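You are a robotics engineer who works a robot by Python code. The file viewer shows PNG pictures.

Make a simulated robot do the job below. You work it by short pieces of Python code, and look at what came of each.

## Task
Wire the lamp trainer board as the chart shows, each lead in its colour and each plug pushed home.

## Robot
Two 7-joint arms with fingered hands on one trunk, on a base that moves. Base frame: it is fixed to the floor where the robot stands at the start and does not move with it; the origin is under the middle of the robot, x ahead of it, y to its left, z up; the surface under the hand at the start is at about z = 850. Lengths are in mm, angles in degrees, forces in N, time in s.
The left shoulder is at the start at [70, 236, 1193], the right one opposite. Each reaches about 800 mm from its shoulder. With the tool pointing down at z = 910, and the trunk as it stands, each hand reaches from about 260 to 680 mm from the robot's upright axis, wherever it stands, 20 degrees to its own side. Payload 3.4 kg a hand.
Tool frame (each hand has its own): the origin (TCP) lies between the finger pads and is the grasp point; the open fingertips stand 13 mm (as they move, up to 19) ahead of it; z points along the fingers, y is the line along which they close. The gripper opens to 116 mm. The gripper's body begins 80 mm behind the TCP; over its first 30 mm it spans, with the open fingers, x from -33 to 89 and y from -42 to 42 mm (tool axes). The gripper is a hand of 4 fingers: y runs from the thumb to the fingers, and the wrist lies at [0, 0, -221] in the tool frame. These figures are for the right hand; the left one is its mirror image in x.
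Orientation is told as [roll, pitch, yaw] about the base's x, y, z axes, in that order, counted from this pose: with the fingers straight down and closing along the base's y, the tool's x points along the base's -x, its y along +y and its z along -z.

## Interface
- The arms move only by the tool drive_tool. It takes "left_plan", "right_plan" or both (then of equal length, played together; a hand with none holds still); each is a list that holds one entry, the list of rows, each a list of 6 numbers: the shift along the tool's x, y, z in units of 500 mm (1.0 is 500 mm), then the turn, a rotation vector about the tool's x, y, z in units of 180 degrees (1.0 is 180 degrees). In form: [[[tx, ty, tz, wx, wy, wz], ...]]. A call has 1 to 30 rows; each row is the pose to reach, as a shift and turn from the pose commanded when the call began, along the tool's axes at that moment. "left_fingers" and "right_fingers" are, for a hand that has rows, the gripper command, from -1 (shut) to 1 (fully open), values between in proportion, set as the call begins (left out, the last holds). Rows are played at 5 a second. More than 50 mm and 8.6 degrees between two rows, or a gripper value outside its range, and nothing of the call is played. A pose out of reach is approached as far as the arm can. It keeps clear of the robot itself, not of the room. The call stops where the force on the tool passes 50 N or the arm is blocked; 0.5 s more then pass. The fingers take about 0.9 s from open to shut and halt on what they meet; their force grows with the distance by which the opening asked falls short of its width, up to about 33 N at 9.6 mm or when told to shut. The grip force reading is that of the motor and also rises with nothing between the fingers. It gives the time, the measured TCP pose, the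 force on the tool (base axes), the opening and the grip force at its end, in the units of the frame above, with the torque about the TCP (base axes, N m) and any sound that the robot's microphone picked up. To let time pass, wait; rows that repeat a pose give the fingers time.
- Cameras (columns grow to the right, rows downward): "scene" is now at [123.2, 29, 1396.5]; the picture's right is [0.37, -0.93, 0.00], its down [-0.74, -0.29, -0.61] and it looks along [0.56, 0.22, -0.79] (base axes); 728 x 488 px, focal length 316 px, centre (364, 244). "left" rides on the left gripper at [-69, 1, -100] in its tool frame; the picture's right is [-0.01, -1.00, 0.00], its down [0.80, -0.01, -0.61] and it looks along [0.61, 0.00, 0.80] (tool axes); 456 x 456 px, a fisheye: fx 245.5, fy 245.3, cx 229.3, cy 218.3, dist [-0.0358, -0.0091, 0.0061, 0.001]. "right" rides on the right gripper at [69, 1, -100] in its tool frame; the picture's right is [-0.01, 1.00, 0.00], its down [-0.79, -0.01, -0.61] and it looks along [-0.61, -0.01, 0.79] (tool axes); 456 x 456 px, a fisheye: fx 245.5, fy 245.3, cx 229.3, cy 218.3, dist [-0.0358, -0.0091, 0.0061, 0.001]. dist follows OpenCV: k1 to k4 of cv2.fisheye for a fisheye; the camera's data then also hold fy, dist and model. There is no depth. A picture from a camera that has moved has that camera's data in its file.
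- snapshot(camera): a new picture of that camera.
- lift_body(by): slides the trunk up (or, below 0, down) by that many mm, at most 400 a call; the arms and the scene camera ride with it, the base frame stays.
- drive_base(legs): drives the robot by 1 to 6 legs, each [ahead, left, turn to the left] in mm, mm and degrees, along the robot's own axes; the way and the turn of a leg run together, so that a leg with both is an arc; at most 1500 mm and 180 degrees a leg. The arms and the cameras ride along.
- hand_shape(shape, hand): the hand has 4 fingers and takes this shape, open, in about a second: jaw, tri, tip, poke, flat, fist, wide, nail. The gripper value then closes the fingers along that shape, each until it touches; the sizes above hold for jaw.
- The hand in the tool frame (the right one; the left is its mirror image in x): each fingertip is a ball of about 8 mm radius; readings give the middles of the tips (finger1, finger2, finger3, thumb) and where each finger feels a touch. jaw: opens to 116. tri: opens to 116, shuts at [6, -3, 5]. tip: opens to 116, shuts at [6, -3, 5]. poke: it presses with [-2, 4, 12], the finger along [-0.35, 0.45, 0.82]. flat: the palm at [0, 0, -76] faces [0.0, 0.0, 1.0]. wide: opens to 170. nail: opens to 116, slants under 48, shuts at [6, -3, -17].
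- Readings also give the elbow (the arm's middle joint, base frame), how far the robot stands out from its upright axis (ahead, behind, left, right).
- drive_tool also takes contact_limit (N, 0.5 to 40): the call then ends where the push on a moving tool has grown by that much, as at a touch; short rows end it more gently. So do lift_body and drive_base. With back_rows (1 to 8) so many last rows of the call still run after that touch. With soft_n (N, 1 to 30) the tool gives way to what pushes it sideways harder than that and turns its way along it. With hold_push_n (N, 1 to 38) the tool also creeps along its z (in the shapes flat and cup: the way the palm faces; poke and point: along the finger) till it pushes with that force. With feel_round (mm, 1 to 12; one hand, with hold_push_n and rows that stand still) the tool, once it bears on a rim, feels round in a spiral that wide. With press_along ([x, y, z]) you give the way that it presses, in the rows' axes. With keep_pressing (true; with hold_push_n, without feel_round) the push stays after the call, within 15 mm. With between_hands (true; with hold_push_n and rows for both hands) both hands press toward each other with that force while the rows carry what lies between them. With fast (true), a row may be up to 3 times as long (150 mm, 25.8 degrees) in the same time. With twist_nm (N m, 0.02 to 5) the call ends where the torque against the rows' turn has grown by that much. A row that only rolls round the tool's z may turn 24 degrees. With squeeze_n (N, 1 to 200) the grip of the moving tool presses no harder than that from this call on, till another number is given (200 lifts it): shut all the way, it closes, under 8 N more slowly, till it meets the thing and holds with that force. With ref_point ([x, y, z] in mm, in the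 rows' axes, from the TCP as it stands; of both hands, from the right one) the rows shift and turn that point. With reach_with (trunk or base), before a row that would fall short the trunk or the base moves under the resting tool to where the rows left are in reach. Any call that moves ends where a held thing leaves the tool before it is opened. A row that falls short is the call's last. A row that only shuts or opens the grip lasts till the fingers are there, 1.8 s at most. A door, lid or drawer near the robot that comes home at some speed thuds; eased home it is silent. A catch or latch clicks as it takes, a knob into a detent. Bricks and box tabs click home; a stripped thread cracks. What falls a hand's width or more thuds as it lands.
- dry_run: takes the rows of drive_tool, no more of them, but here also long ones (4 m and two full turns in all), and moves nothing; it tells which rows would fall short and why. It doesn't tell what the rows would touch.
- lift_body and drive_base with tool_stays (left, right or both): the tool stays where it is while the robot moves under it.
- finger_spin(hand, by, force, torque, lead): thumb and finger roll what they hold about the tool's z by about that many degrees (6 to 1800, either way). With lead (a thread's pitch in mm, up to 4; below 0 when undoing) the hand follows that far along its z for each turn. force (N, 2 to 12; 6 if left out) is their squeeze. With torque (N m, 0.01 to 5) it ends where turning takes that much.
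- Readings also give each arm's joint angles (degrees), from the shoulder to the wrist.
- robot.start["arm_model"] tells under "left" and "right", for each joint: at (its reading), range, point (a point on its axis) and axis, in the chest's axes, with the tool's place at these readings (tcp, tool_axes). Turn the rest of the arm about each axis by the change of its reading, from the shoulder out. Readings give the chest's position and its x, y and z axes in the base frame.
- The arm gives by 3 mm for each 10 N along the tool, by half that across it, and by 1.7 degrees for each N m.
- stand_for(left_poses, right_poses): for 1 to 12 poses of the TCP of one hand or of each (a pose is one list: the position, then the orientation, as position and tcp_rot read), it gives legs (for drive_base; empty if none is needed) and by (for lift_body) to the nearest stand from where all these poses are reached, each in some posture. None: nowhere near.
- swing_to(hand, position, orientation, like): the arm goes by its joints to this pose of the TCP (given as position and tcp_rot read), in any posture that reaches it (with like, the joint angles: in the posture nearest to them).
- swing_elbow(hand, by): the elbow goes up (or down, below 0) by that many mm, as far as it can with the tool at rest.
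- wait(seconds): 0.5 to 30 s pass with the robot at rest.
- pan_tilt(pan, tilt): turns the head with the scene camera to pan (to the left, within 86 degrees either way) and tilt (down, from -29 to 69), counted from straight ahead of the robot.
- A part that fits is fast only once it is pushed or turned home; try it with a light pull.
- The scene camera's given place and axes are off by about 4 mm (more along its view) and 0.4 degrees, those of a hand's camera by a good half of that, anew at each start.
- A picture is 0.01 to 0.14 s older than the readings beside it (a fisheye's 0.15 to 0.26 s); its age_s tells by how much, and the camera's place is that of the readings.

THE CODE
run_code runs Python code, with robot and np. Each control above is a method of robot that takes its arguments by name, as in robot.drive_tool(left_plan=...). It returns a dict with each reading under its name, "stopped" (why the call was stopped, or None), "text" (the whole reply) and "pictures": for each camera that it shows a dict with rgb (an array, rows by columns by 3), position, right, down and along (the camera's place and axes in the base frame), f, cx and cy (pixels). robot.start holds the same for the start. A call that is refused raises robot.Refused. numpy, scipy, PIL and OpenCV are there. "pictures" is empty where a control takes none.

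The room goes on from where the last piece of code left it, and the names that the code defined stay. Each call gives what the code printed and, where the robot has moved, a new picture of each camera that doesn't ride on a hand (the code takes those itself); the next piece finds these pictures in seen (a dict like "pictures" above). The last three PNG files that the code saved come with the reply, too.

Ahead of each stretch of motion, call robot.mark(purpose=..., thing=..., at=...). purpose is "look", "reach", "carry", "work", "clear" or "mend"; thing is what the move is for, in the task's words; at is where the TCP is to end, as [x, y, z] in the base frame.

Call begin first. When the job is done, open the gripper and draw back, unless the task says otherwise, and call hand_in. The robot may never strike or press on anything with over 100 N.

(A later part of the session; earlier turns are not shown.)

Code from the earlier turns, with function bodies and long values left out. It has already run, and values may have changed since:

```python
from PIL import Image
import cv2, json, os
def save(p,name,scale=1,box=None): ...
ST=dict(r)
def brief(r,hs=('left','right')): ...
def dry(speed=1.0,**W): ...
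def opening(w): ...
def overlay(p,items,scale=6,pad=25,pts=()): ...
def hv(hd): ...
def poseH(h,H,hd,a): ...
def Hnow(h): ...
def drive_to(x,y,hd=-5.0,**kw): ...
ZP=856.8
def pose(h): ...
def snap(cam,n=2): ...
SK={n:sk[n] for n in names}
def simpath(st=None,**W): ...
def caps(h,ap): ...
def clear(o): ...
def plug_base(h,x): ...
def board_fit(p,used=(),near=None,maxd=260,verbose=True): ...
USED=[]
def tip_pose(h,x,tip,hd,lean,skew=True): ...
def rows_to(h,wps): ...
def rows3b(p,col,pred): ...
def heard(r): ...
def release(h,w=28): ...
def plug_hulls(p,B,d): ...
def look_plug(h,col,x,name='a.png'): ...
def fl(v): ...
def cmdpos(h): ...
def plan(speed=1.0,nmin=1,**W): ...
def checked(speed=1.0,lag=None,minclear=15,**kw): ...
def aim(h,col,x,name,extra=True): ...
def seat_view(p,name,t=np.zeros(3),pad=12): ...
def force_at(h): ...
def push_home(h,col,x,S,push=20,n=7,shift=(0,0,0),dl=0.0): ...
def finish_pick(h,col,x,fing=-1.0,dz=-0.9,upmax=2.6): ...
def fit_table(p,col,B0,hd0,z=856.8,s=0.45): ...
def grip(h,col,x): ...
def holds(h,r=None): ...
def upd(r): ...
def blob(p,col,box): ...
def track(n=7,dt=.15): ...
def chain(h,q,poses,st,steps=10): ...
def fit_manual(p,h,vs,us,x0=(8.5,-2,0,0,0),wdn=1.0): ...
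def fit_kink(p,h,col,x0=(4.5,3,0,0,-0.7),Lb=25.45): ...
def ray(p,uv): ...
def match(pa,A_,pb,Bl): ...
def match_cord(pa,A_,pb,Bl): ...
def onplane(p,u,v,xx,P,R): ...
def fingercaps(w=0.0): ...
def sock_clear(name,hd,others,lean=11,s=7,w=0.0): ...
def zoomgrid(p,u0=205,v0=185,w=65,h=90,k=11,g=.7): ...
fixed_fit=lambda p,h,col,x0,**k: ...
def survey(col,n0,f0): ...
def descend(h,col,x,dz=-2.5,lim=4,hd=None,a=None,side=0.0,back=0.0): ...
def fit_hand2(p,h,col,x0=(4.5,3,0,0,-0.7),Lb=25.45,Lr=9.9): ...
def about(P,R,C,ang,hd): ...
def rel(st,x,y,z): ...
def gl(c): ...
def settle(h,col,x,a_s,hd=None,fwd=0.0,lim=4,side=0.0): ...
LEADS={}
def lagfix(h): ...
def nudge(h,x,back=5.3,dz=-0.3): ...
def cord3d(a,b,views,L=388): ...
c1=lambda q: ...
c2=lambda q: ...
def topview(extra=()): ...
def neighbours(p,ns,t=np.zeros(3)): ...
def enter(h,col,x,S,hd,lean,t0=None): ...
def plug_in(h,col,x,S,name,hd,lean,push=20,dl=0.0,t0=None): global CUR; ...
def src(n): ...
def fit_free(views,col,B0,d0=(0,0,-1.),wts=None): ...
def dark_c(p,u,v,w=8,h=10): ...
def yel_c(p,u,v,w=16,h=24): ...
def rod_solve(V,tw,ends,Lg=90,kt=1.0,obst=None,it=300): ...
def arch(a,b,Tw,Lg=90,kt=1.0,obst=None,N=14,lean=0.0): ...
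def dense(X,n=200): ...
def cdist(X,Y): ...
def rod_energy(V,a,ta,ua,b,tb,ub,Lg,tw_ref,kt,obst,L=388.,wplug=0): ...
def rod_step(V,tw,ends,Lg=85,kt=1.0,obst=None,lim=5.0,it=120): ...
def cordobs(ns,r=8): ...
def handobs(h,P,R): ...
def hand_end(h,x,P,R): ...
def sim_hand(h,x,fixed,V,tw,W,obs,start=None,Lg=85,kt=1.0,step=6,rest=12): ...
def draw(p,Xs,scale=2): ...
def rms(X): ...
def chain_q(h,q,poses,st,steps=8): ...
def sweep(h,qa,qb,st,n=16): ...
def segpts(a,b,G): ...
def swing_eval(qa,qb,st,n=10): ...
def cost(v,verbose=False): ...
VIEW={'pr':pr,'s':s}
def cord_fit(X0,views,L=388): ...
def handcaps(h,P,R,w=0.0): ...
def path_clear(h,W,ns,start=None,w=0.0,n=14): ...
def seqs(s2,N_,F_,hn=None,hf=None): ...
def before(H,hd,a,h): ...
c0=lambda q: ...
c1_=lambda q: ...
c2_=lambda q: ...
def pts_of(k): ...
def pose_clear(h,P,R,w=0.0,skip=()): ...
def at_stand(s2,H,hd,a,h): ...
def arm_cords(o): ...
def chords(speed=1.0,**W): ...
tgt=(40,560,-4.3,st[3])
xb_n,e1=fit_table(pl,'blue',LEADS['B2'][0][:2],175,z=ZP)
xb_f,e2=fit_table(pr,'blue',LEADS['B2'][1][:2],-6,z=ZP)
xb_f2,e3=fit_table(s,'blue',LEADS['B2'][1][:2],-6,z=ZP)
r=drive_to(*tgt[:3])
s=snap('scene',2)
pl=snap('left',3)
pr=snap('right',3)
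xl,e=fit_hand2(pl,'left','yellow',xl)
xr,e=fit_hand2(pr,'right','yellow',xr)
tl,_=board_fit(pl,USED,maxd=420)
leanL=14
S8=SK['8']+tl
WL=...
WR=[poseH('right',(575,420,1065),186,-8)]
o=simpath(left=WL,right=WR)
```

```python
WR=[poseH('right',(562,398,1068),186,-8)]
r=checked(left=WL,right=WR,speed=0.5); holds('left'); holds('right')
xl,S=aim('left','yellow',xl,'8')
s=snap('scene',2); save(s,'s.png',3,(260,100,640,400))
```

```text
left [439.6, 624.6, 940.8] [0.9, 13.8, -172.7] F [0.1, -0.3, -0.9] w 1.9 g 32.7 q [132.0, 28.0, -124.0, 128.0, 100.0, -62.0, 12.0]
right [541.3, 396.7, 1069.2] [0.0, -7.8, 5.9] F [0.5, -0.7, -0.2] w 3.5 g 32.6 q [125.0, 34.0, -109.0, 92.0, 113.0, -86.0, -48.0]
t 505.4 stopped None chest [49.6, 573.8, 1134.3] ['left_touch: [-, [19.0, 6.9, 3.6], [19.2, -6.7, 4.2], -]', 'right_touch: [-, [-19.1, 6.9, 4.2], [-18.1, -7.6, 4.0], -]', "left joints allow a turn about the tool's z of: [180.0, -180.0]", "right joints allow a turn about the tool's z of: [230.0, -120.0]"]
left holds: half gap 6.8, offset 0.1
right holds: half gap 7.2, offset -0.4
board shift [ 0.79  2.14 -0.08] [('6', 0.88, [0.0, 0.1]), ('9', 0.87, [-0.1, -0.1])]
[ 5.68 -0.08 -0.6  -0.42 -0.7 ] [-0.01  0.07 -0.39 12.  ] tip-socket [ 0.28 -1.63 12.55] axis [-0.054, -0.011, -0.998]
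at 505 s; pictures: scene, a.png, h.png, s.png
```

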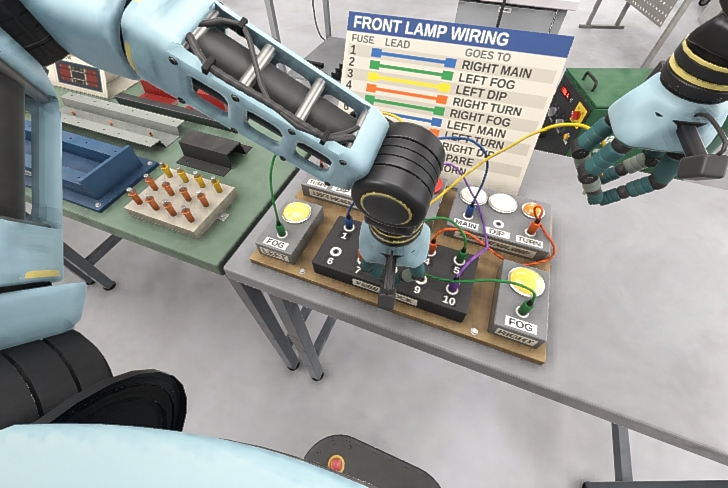

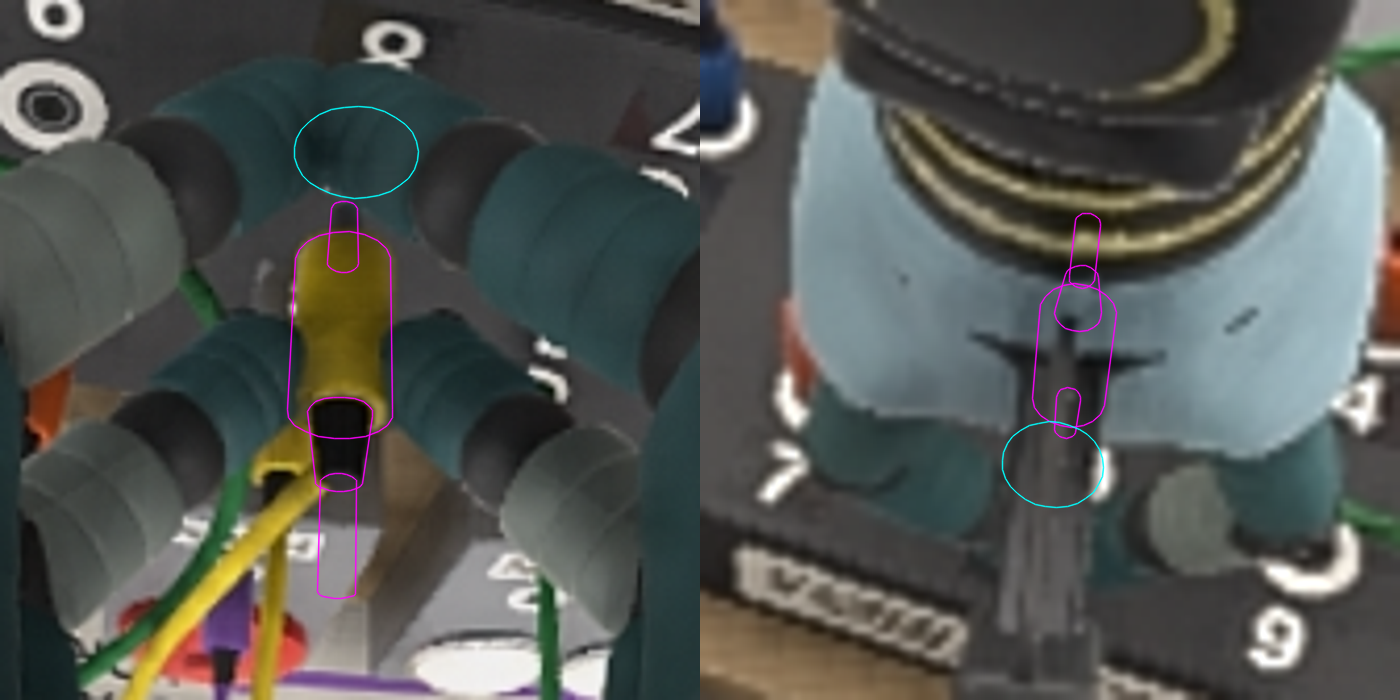

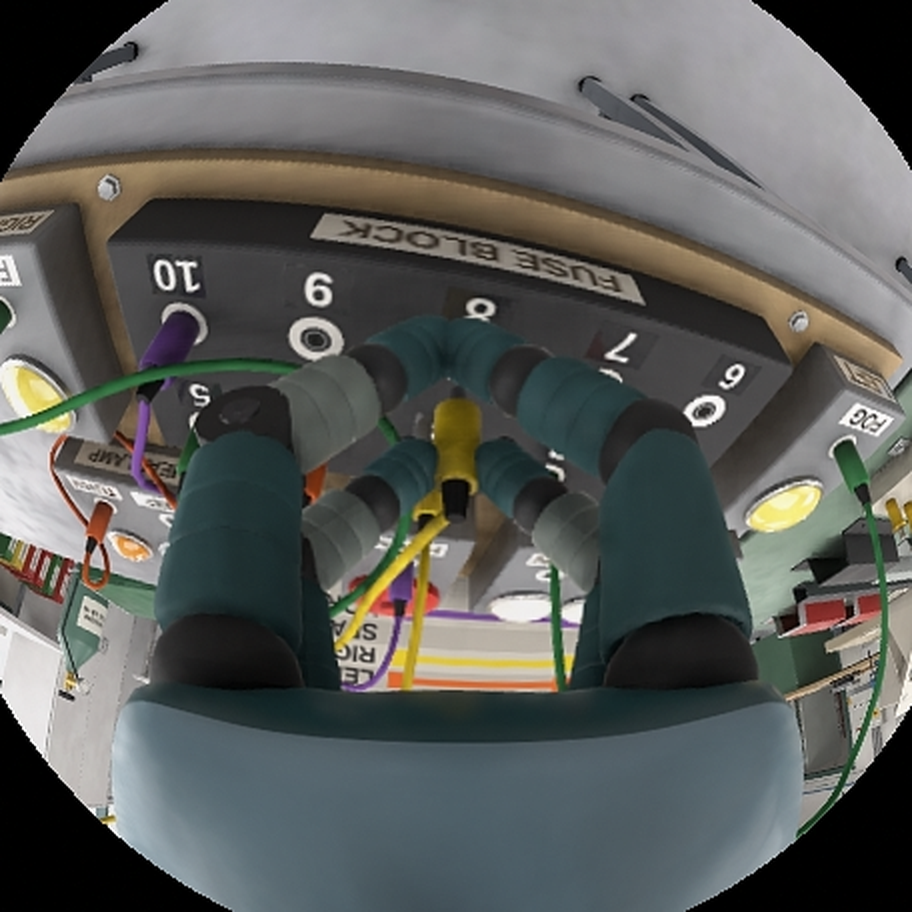

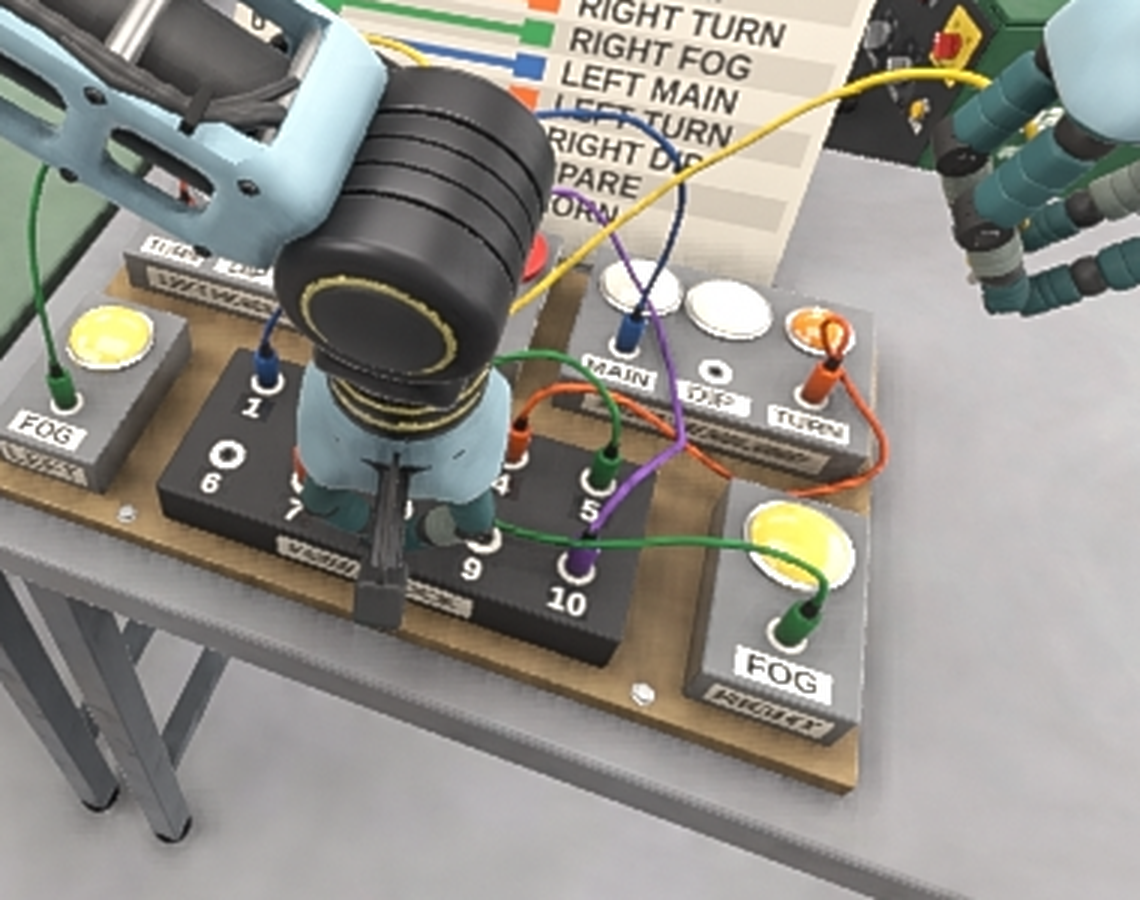

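```python
print(lagfix('left'))
ok=plug_in('left','yellow',xl,S+lagfix('left')*0.8,'8',187,15,dl=-2,t0=S-SK['8']); print(ok,USED)
```

```text
[-0.01 -0.18 -0.  ]
no rings
enter [ 1.4 -1.1 -2.8] [ 5.99 -1.82  0.06 -0.41 -0.7 ] F [0.7, -1.4, 6.0] False [] [None, [18.8, 6.6, 3.8], [19.3, -7.2, 4.4], None]
push [ -0.4  -0.4 -10. ] [ 6.63 -1.11 -0.44 -0.53 -0.7 ] [-0.8, 0.1, 17.6] None ['heard: snap'] push acts -1 mm from the pinch toward the free pair (Fz 17.6) lean 14.3
True ['4', 'RT', '2', 'LF', '10', 'H', 'RF', '5', 'RM', '1', '7', 'LD', '3', 'LT', '8']
at 509 s; pictures: scene, b.png, a.png
```

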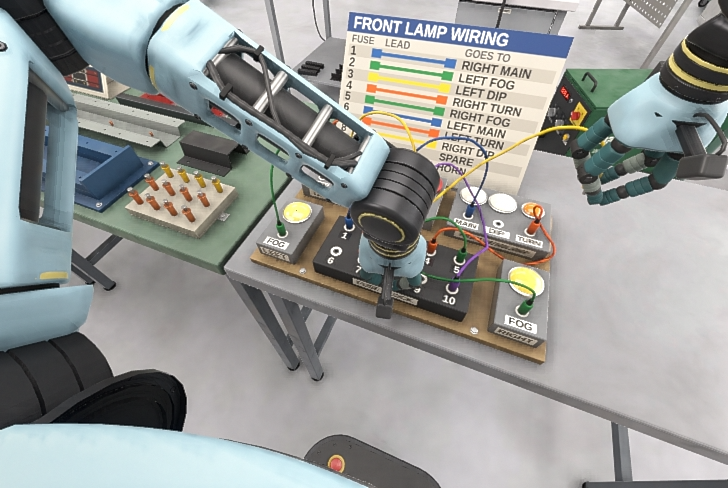

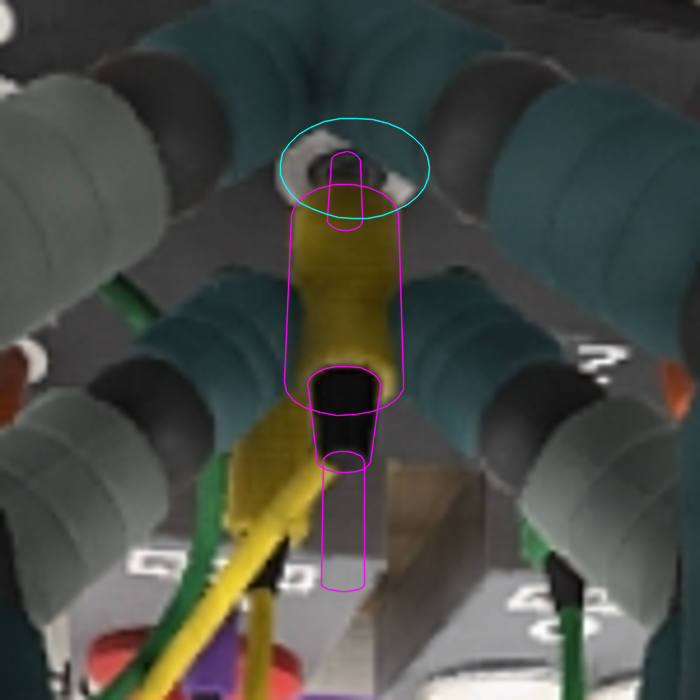

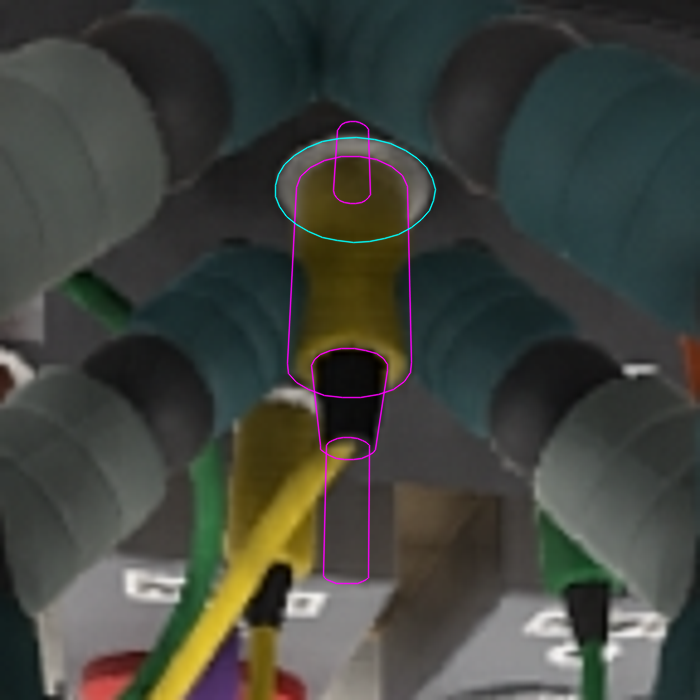

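```python
def release2(h,w,back=12,hd=None):
    P,R=pose(h); sx=1 if h=='right' else -1; c=R@np.array([sx,0,0.]); c[2]=0; c/=np.linalg.norm(c)
    if hd is not None: c=hv(hd)
    return upd(robot.drive_tool(**{h+'_plan':rows_to(h,[(P+[0,0,1.5],R),(P+[0,0,4]+c*1,R),(P+[0,0,22]+c*back,R)]),h+'_fingers':opening(w)}))
H=Hnow('left')
robot.mark(purpose="clear",thing="yellow plug in fuse 8",at=fl(poseH('left',(420,660,1080),170,-8)[0]))
r=release2('left',22); print(heard(r),ST['left_wrist_force'])
p=snap('left',3); save(p,'h.png',2); t,_=board_fit(p,USED); VIEW['p_8']=p
Image.fromarray(np.hstack([cv2.resize(seat_view(p,n,t,pad=6),(520,520)) for n in ('8','3','10')])).save('a.png')
```

```text
[] [0.1, -0.1, 0.4]
no rings
at 510 s; pictures: scene, h.png, a.png
```

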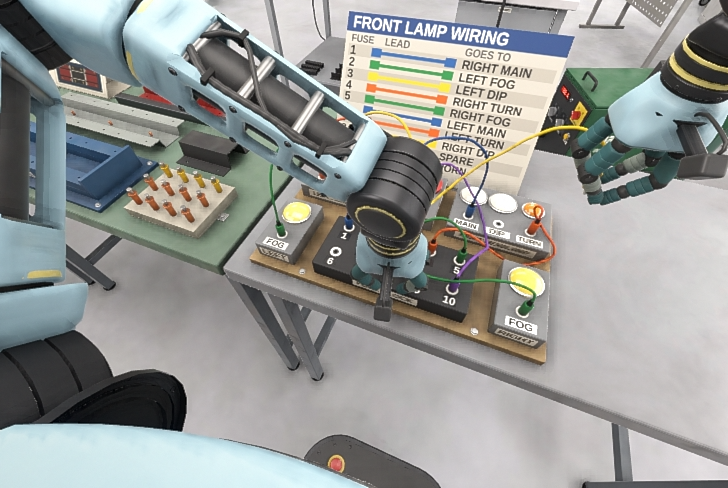

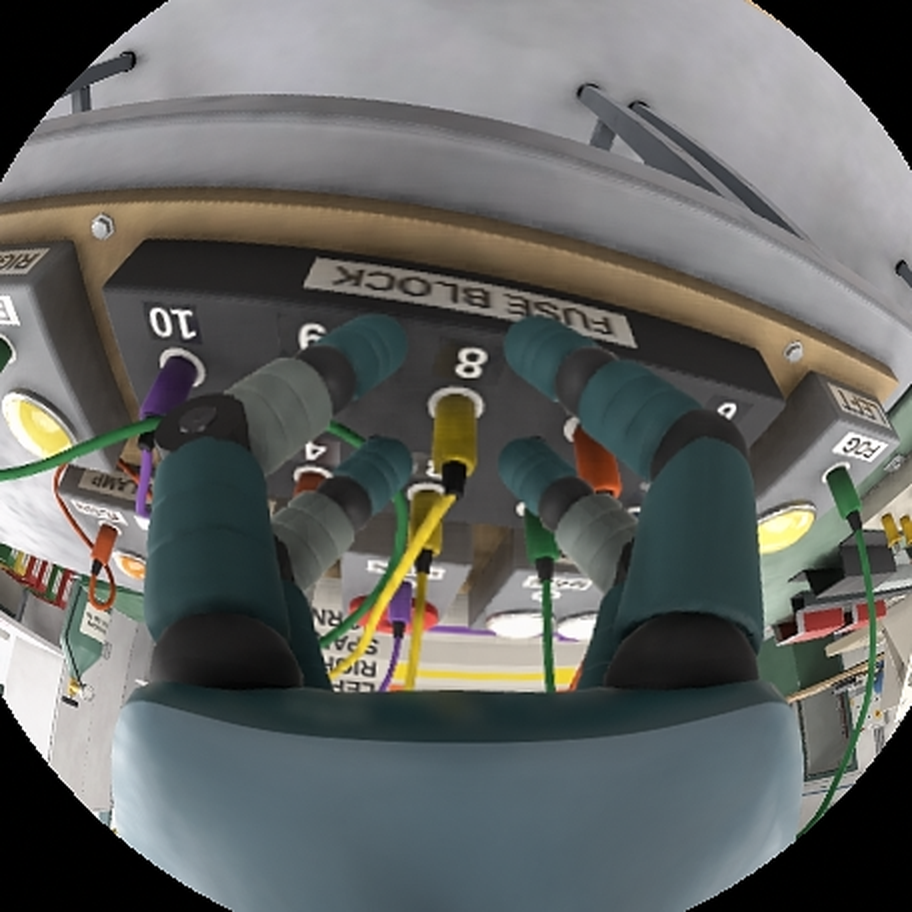

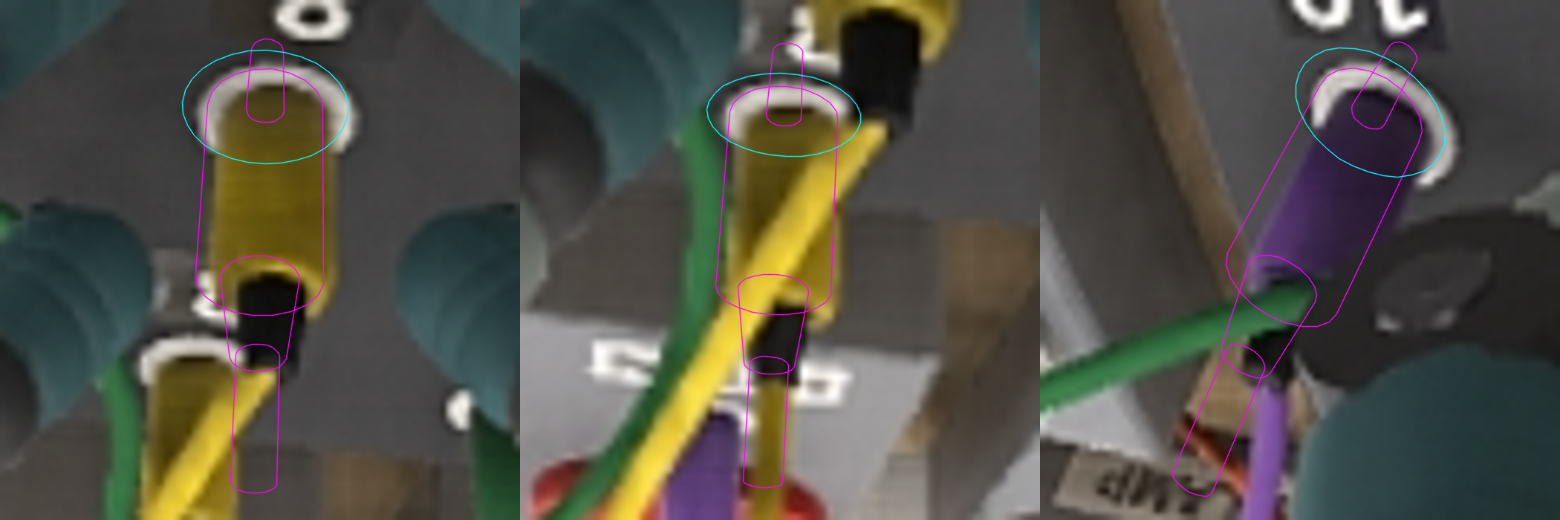

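```python
pr=snap('right',3); xr,e=fit_hand2(pr,'right','yellow',xr); print(xr,e); tr,_=board_fit(pr,USED,maxd=420)
leanR=17+xr[1]-2.5; SRD=SK['RD']+tr
WR=[poseH('right',(598,455,1005),186,-13),tip_pose('right',xr,SRD+[-1,-1,36],186,leanR),tip_pose('right',xr,SRD+[0,0,12],186,leanR)]
WL=[poseH('left',(428,632,1000),183,-12),poseH('left',(425,680,1110),150,-5)]
o=simpath(left=WL,right=WR); clear(o)
_=path_clear('left',WL,['o7','g2','g5'],n=8); _=path_clear('right',WR,['b1','o4','p10'],n=10)
robot.mark(purpose="carry",thing="yellow lead: plug to RIGHT DIP",at=fl(WR[-1][0]))
r=checked(left=WL,right=WR,speed=0.5,lag={'right':2}); holds('right')
xr,S=aim('right','yellow',xr,'RD')
s=snap('scene',2); save(s,'s.png',3,(260,100,640,400))
```

```text
[ 6.78  2.67 -0.13  0.61 -1.  ] [-0.    0.02 -0.11 12.  ]
board shift [ 1.26 -0.23 -0.08] [('9', 0.8, [0.1, -0.1]), ('RD', 0.86, [-0.0, 0.0])]
left max err 0.0 min margin 13 end q [128.  51. -91. 120. 122. -98. -43.] elbow [ 307.  982. 1255.]
right max err 0.0 min margin 29 end q [ 103.   26. -104.   91.   88.  -72.  -35.] elbow [ 341.  214. 1187.]
clearance [156. 148. 141. 142. 151. 158. 166.]
o7 [25, 43, 60, 73, 87, 102, 116, 127]
g2 [70, 84, 86, 83, 82, 85, 87, 89]
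g5 [16, 50, 80, 101, 121, 141, 160, 177]
b1 [110, 92, 74, 57, 41, 27, 17, 10, 7, 7]
o4 [118, 107, 94, 81, 68, 55, 43, 33, 22, 12]
p10 [158, 143, 128, 113, 98, 83, 67, 51, 35, 20]
left [409.5, 691.5, 1111.3] [0.0, 4.9, 150.2] F [-0.9, 0.2, 0.7] w 21.8 g 0.0 q [141.0, 50.0, -105.0, 121.0, 127.0, -92.0, -46.0]
right [591.4, 462.2, 937.7] [-0.2, -17.6, 6.1] F [-0.1, -0.3, 0.6] w 3.5 g 32.7 q [114.0, 23.0, -117.0, 92.0, 97.0, -62.0, -35.0]
t 513.3 stopped None chest [49.8, 574.6, 1135.4] ['right_touch: [-, [-19.3, 7.1, 4.1], [-17.6, -7.0, 3.8], -]', "left joints allow a turn about the tool's z of: [130.0, -230.0]", "right joints allow a turn about the tool's z of: [210.0, -130.0]"]
right holds: half gap 7.0, offset -0.5
no rings
[ 6.88  1.89 -1.55  0.29 -1.  ] [ 0.   -0.01  0.09 12.  ] tip-socket [ 2.46 -1.23 11.4 ] axis [-0.02, -0.031, -0.999]
at 513 s; pictures: scene, a.png, h.png, s.png
```

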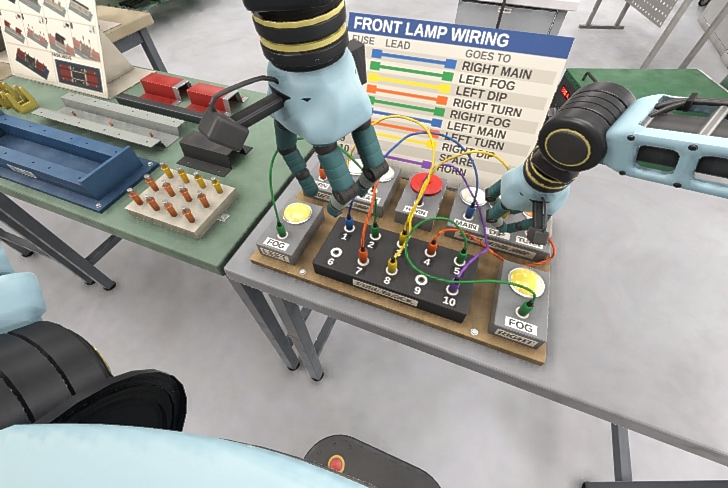

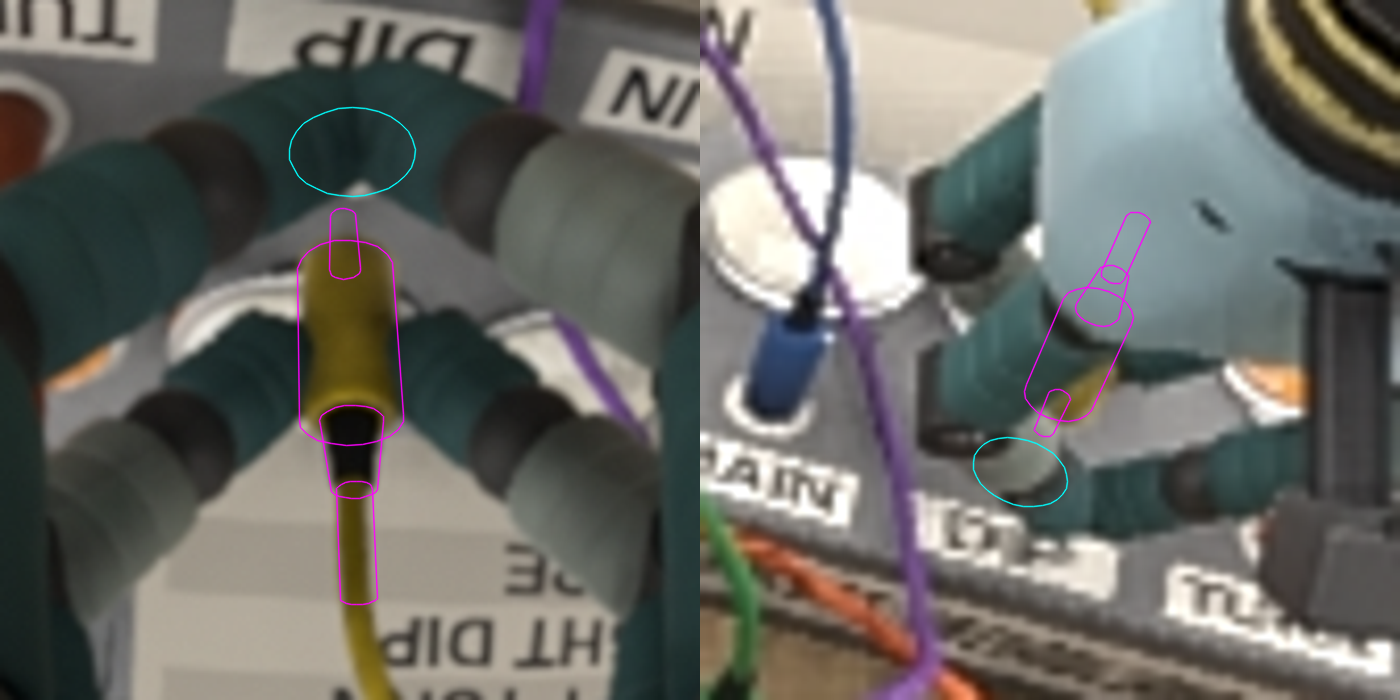

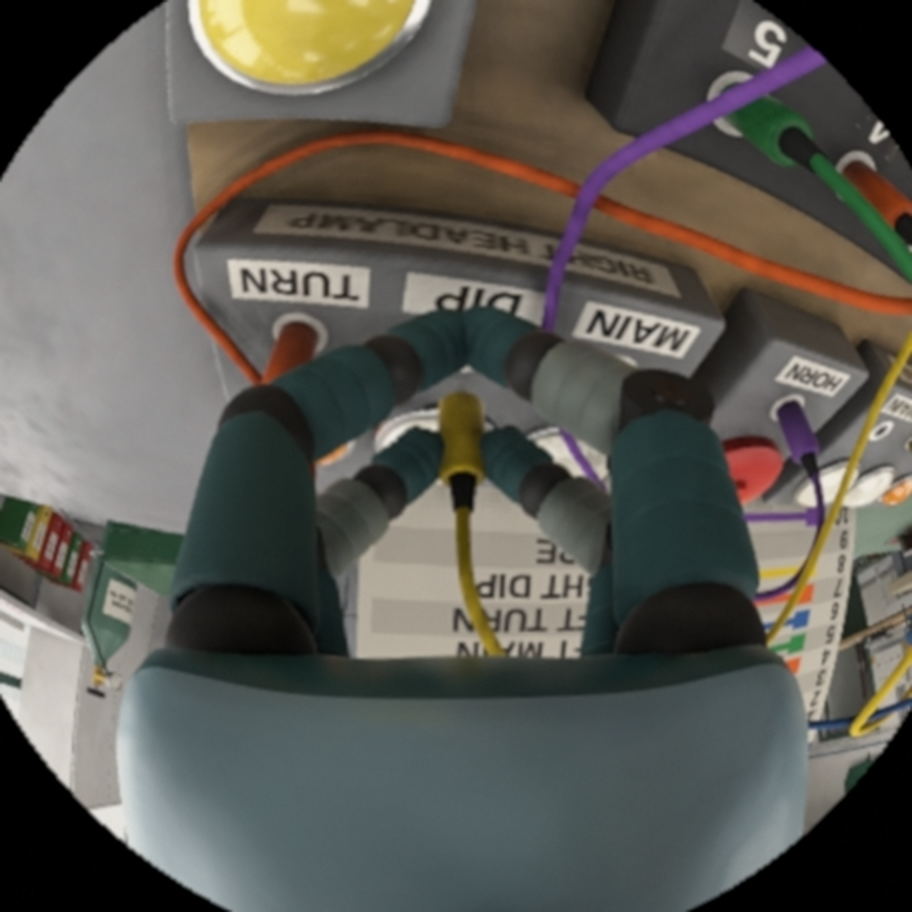

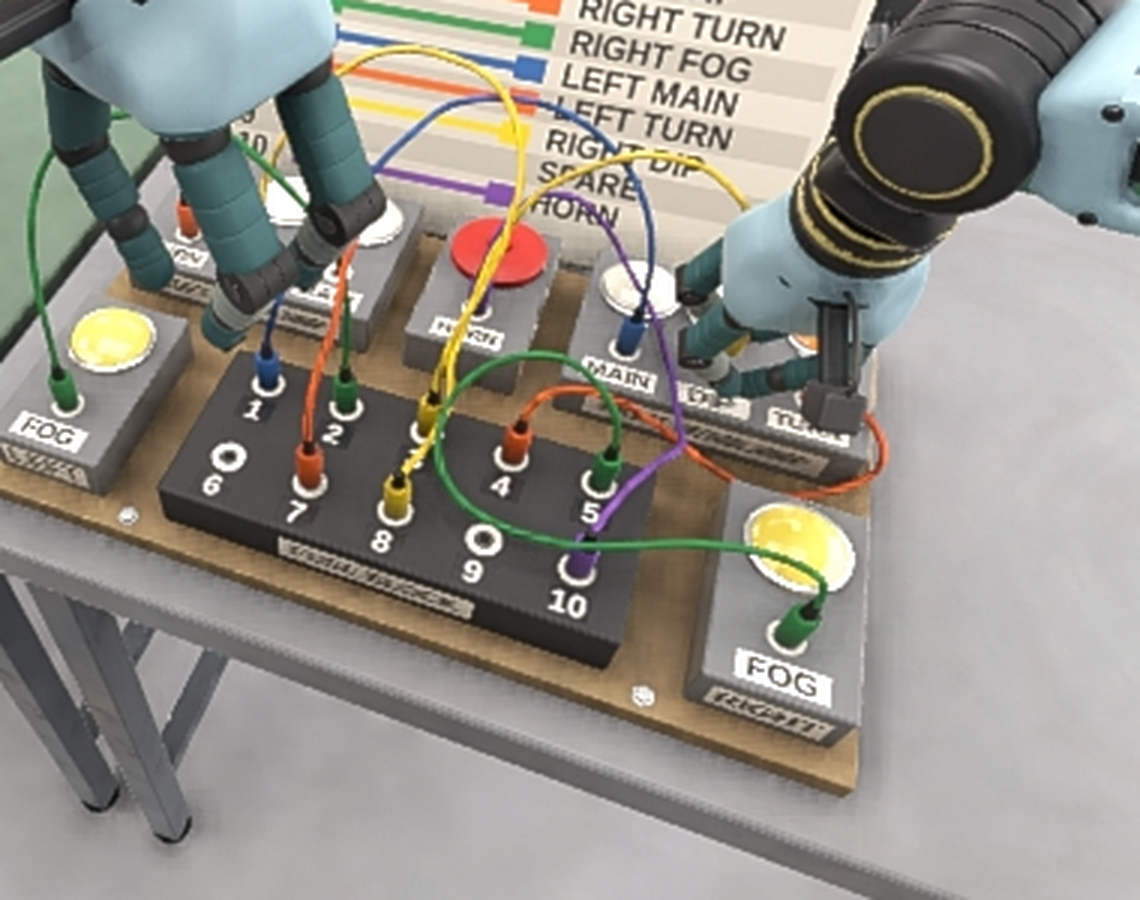

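```python
p=snap('right',3); t=np.array([1.2,-0.2,0])
Image.fromarray(np.vstack([neighbours(p,['RT','RD','RM','H'],t),neighbours(p,['5','4','LM','RF'],t)])).save('a.png'); print(lagfix('right'))
Image.fromarray(overlay(p,[plug_base('right',xr)],pad=6)).save('b.png')
```

```text
[-0.75 -0.32 -0.  ]
at 513 s; pictures: scene, a.png, b.png
```

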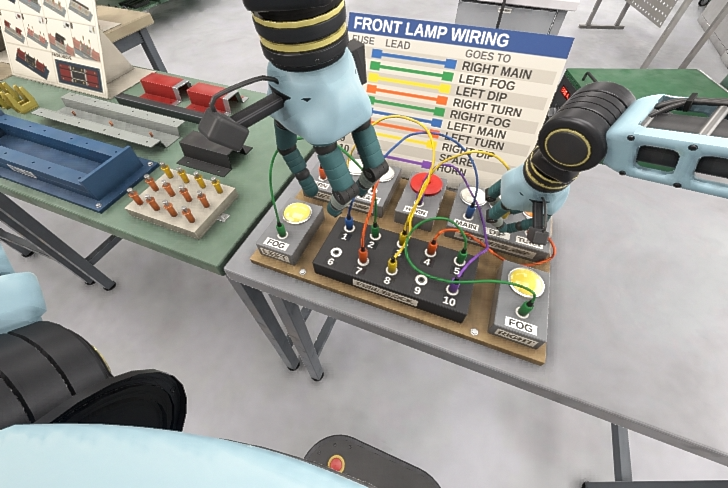

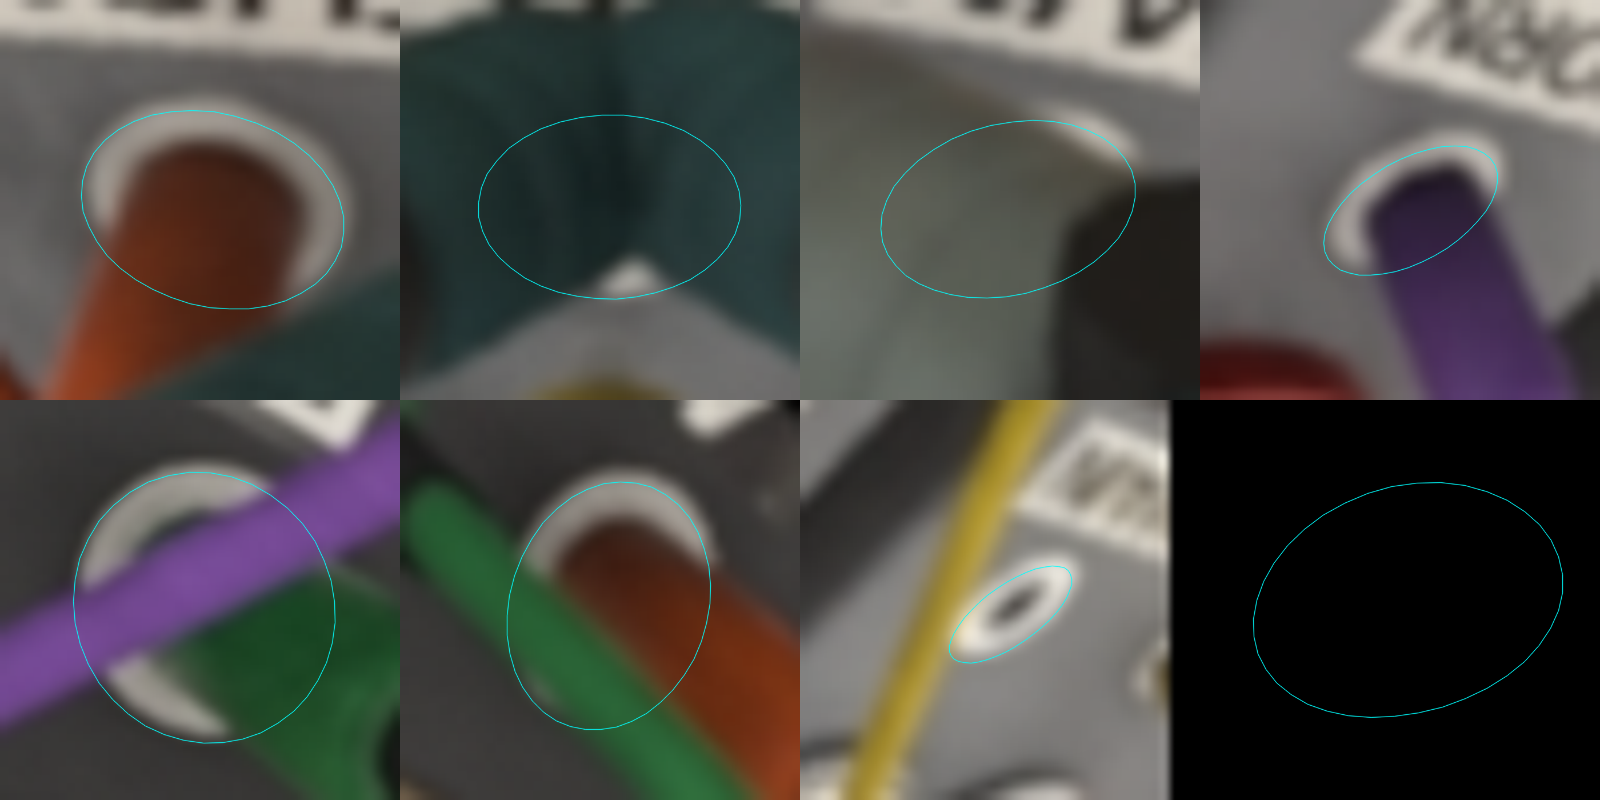

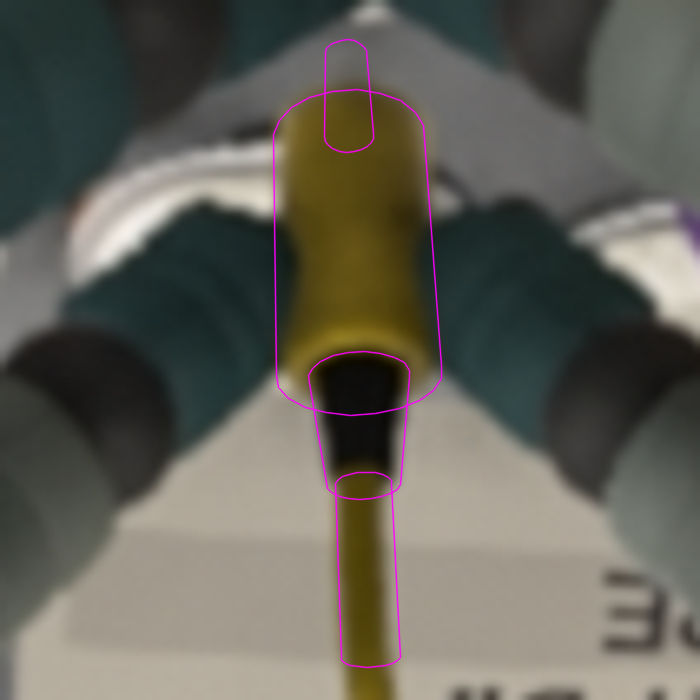

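```python
t=np.array([0.2,0.1,0]); S=SK['RD']+t; xr[2]=-0.6; xr[3]=0.45
ok=plug_in('right','yellow',xr,S+lagfix('right')*0.8,'RD',186,17,dl=-2,t0=t); print(ok,USED)
```

```text
no rings
enter [ 0.6  0.4 -2.5] [ 7.04  0.81 -1.14  0.46 -1.  ] F [0.2, 0.8, 3.3] False [] [None, [-20.1, 6.9, 4.0], [-19.2, -7.2, 4.1], None]
push [ 2.2  0.3 -9.9] [ 7.56 -4.35 -1.99  0.34 -1.  ] [3.0, -1.7, 17.8] None ['heard: snap'] push acts 5 mm from the pinch toward the free pair (Fz 17.8) lean 15.8
True ['4', 'RT', '2', 'LF', '10', 'H', 'RF', '5', 'RM', '1', '7', 'LD', '3', 'LT', '8', 'RD']
at 517 s; pictures: scene, b.png, a.png
```

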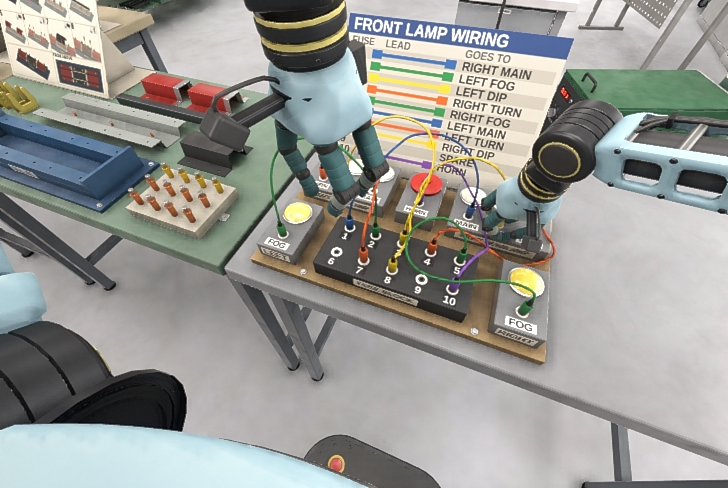

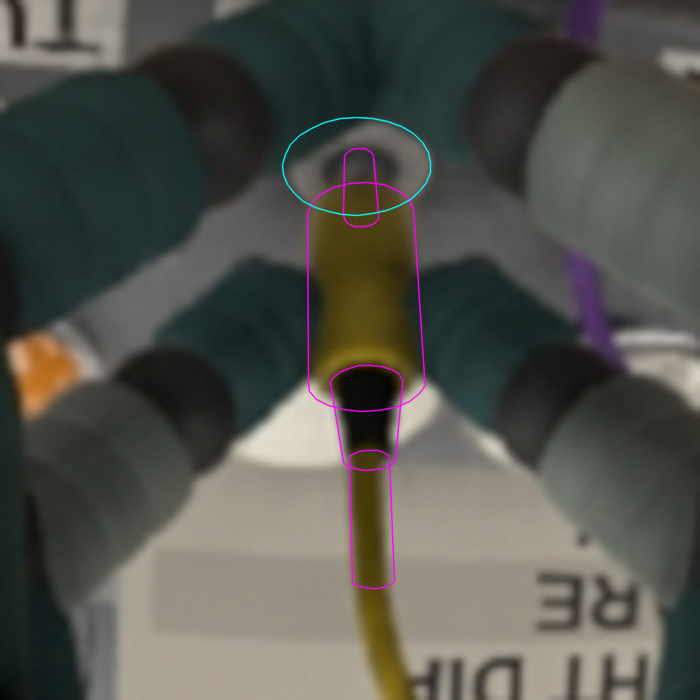

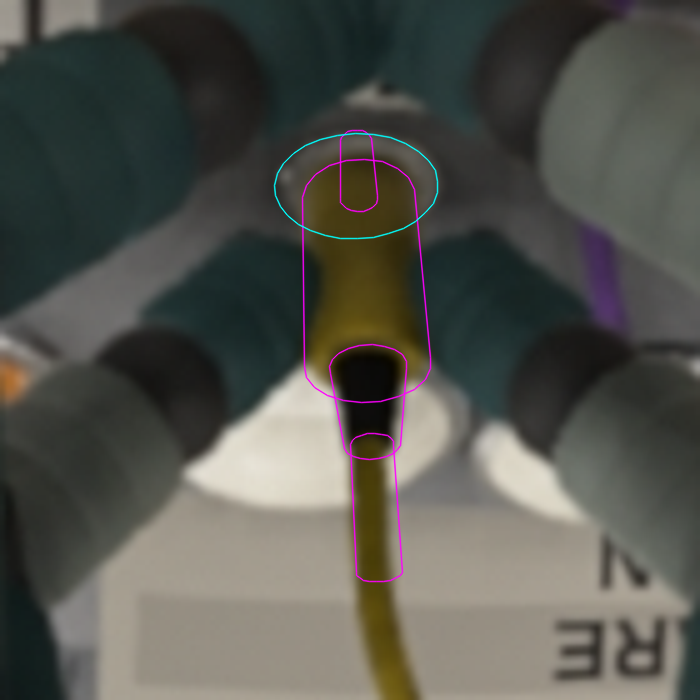

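```python
robot.mark(purpose="clear",thing="yellow plug in RIGHT DIP",at=fl(poseH('right',(555,420,1060),186,-8)[0]))
r=release2('right',19,back=8); print(heard(r),ST['right_wrist_force'])
p=snap('right',3); save(p,'h.png',2); VIEW['p_rd']=p
s=snap('scene',3); save(s,'s.png',5,(380,90,600,290)); pl=snap('left',2); save(pl,'l.png',2)
```

```text
[] [0.1, -0.3, 0.3]
at 518 s; pictures: scene, h.png, s.png, l.png
```

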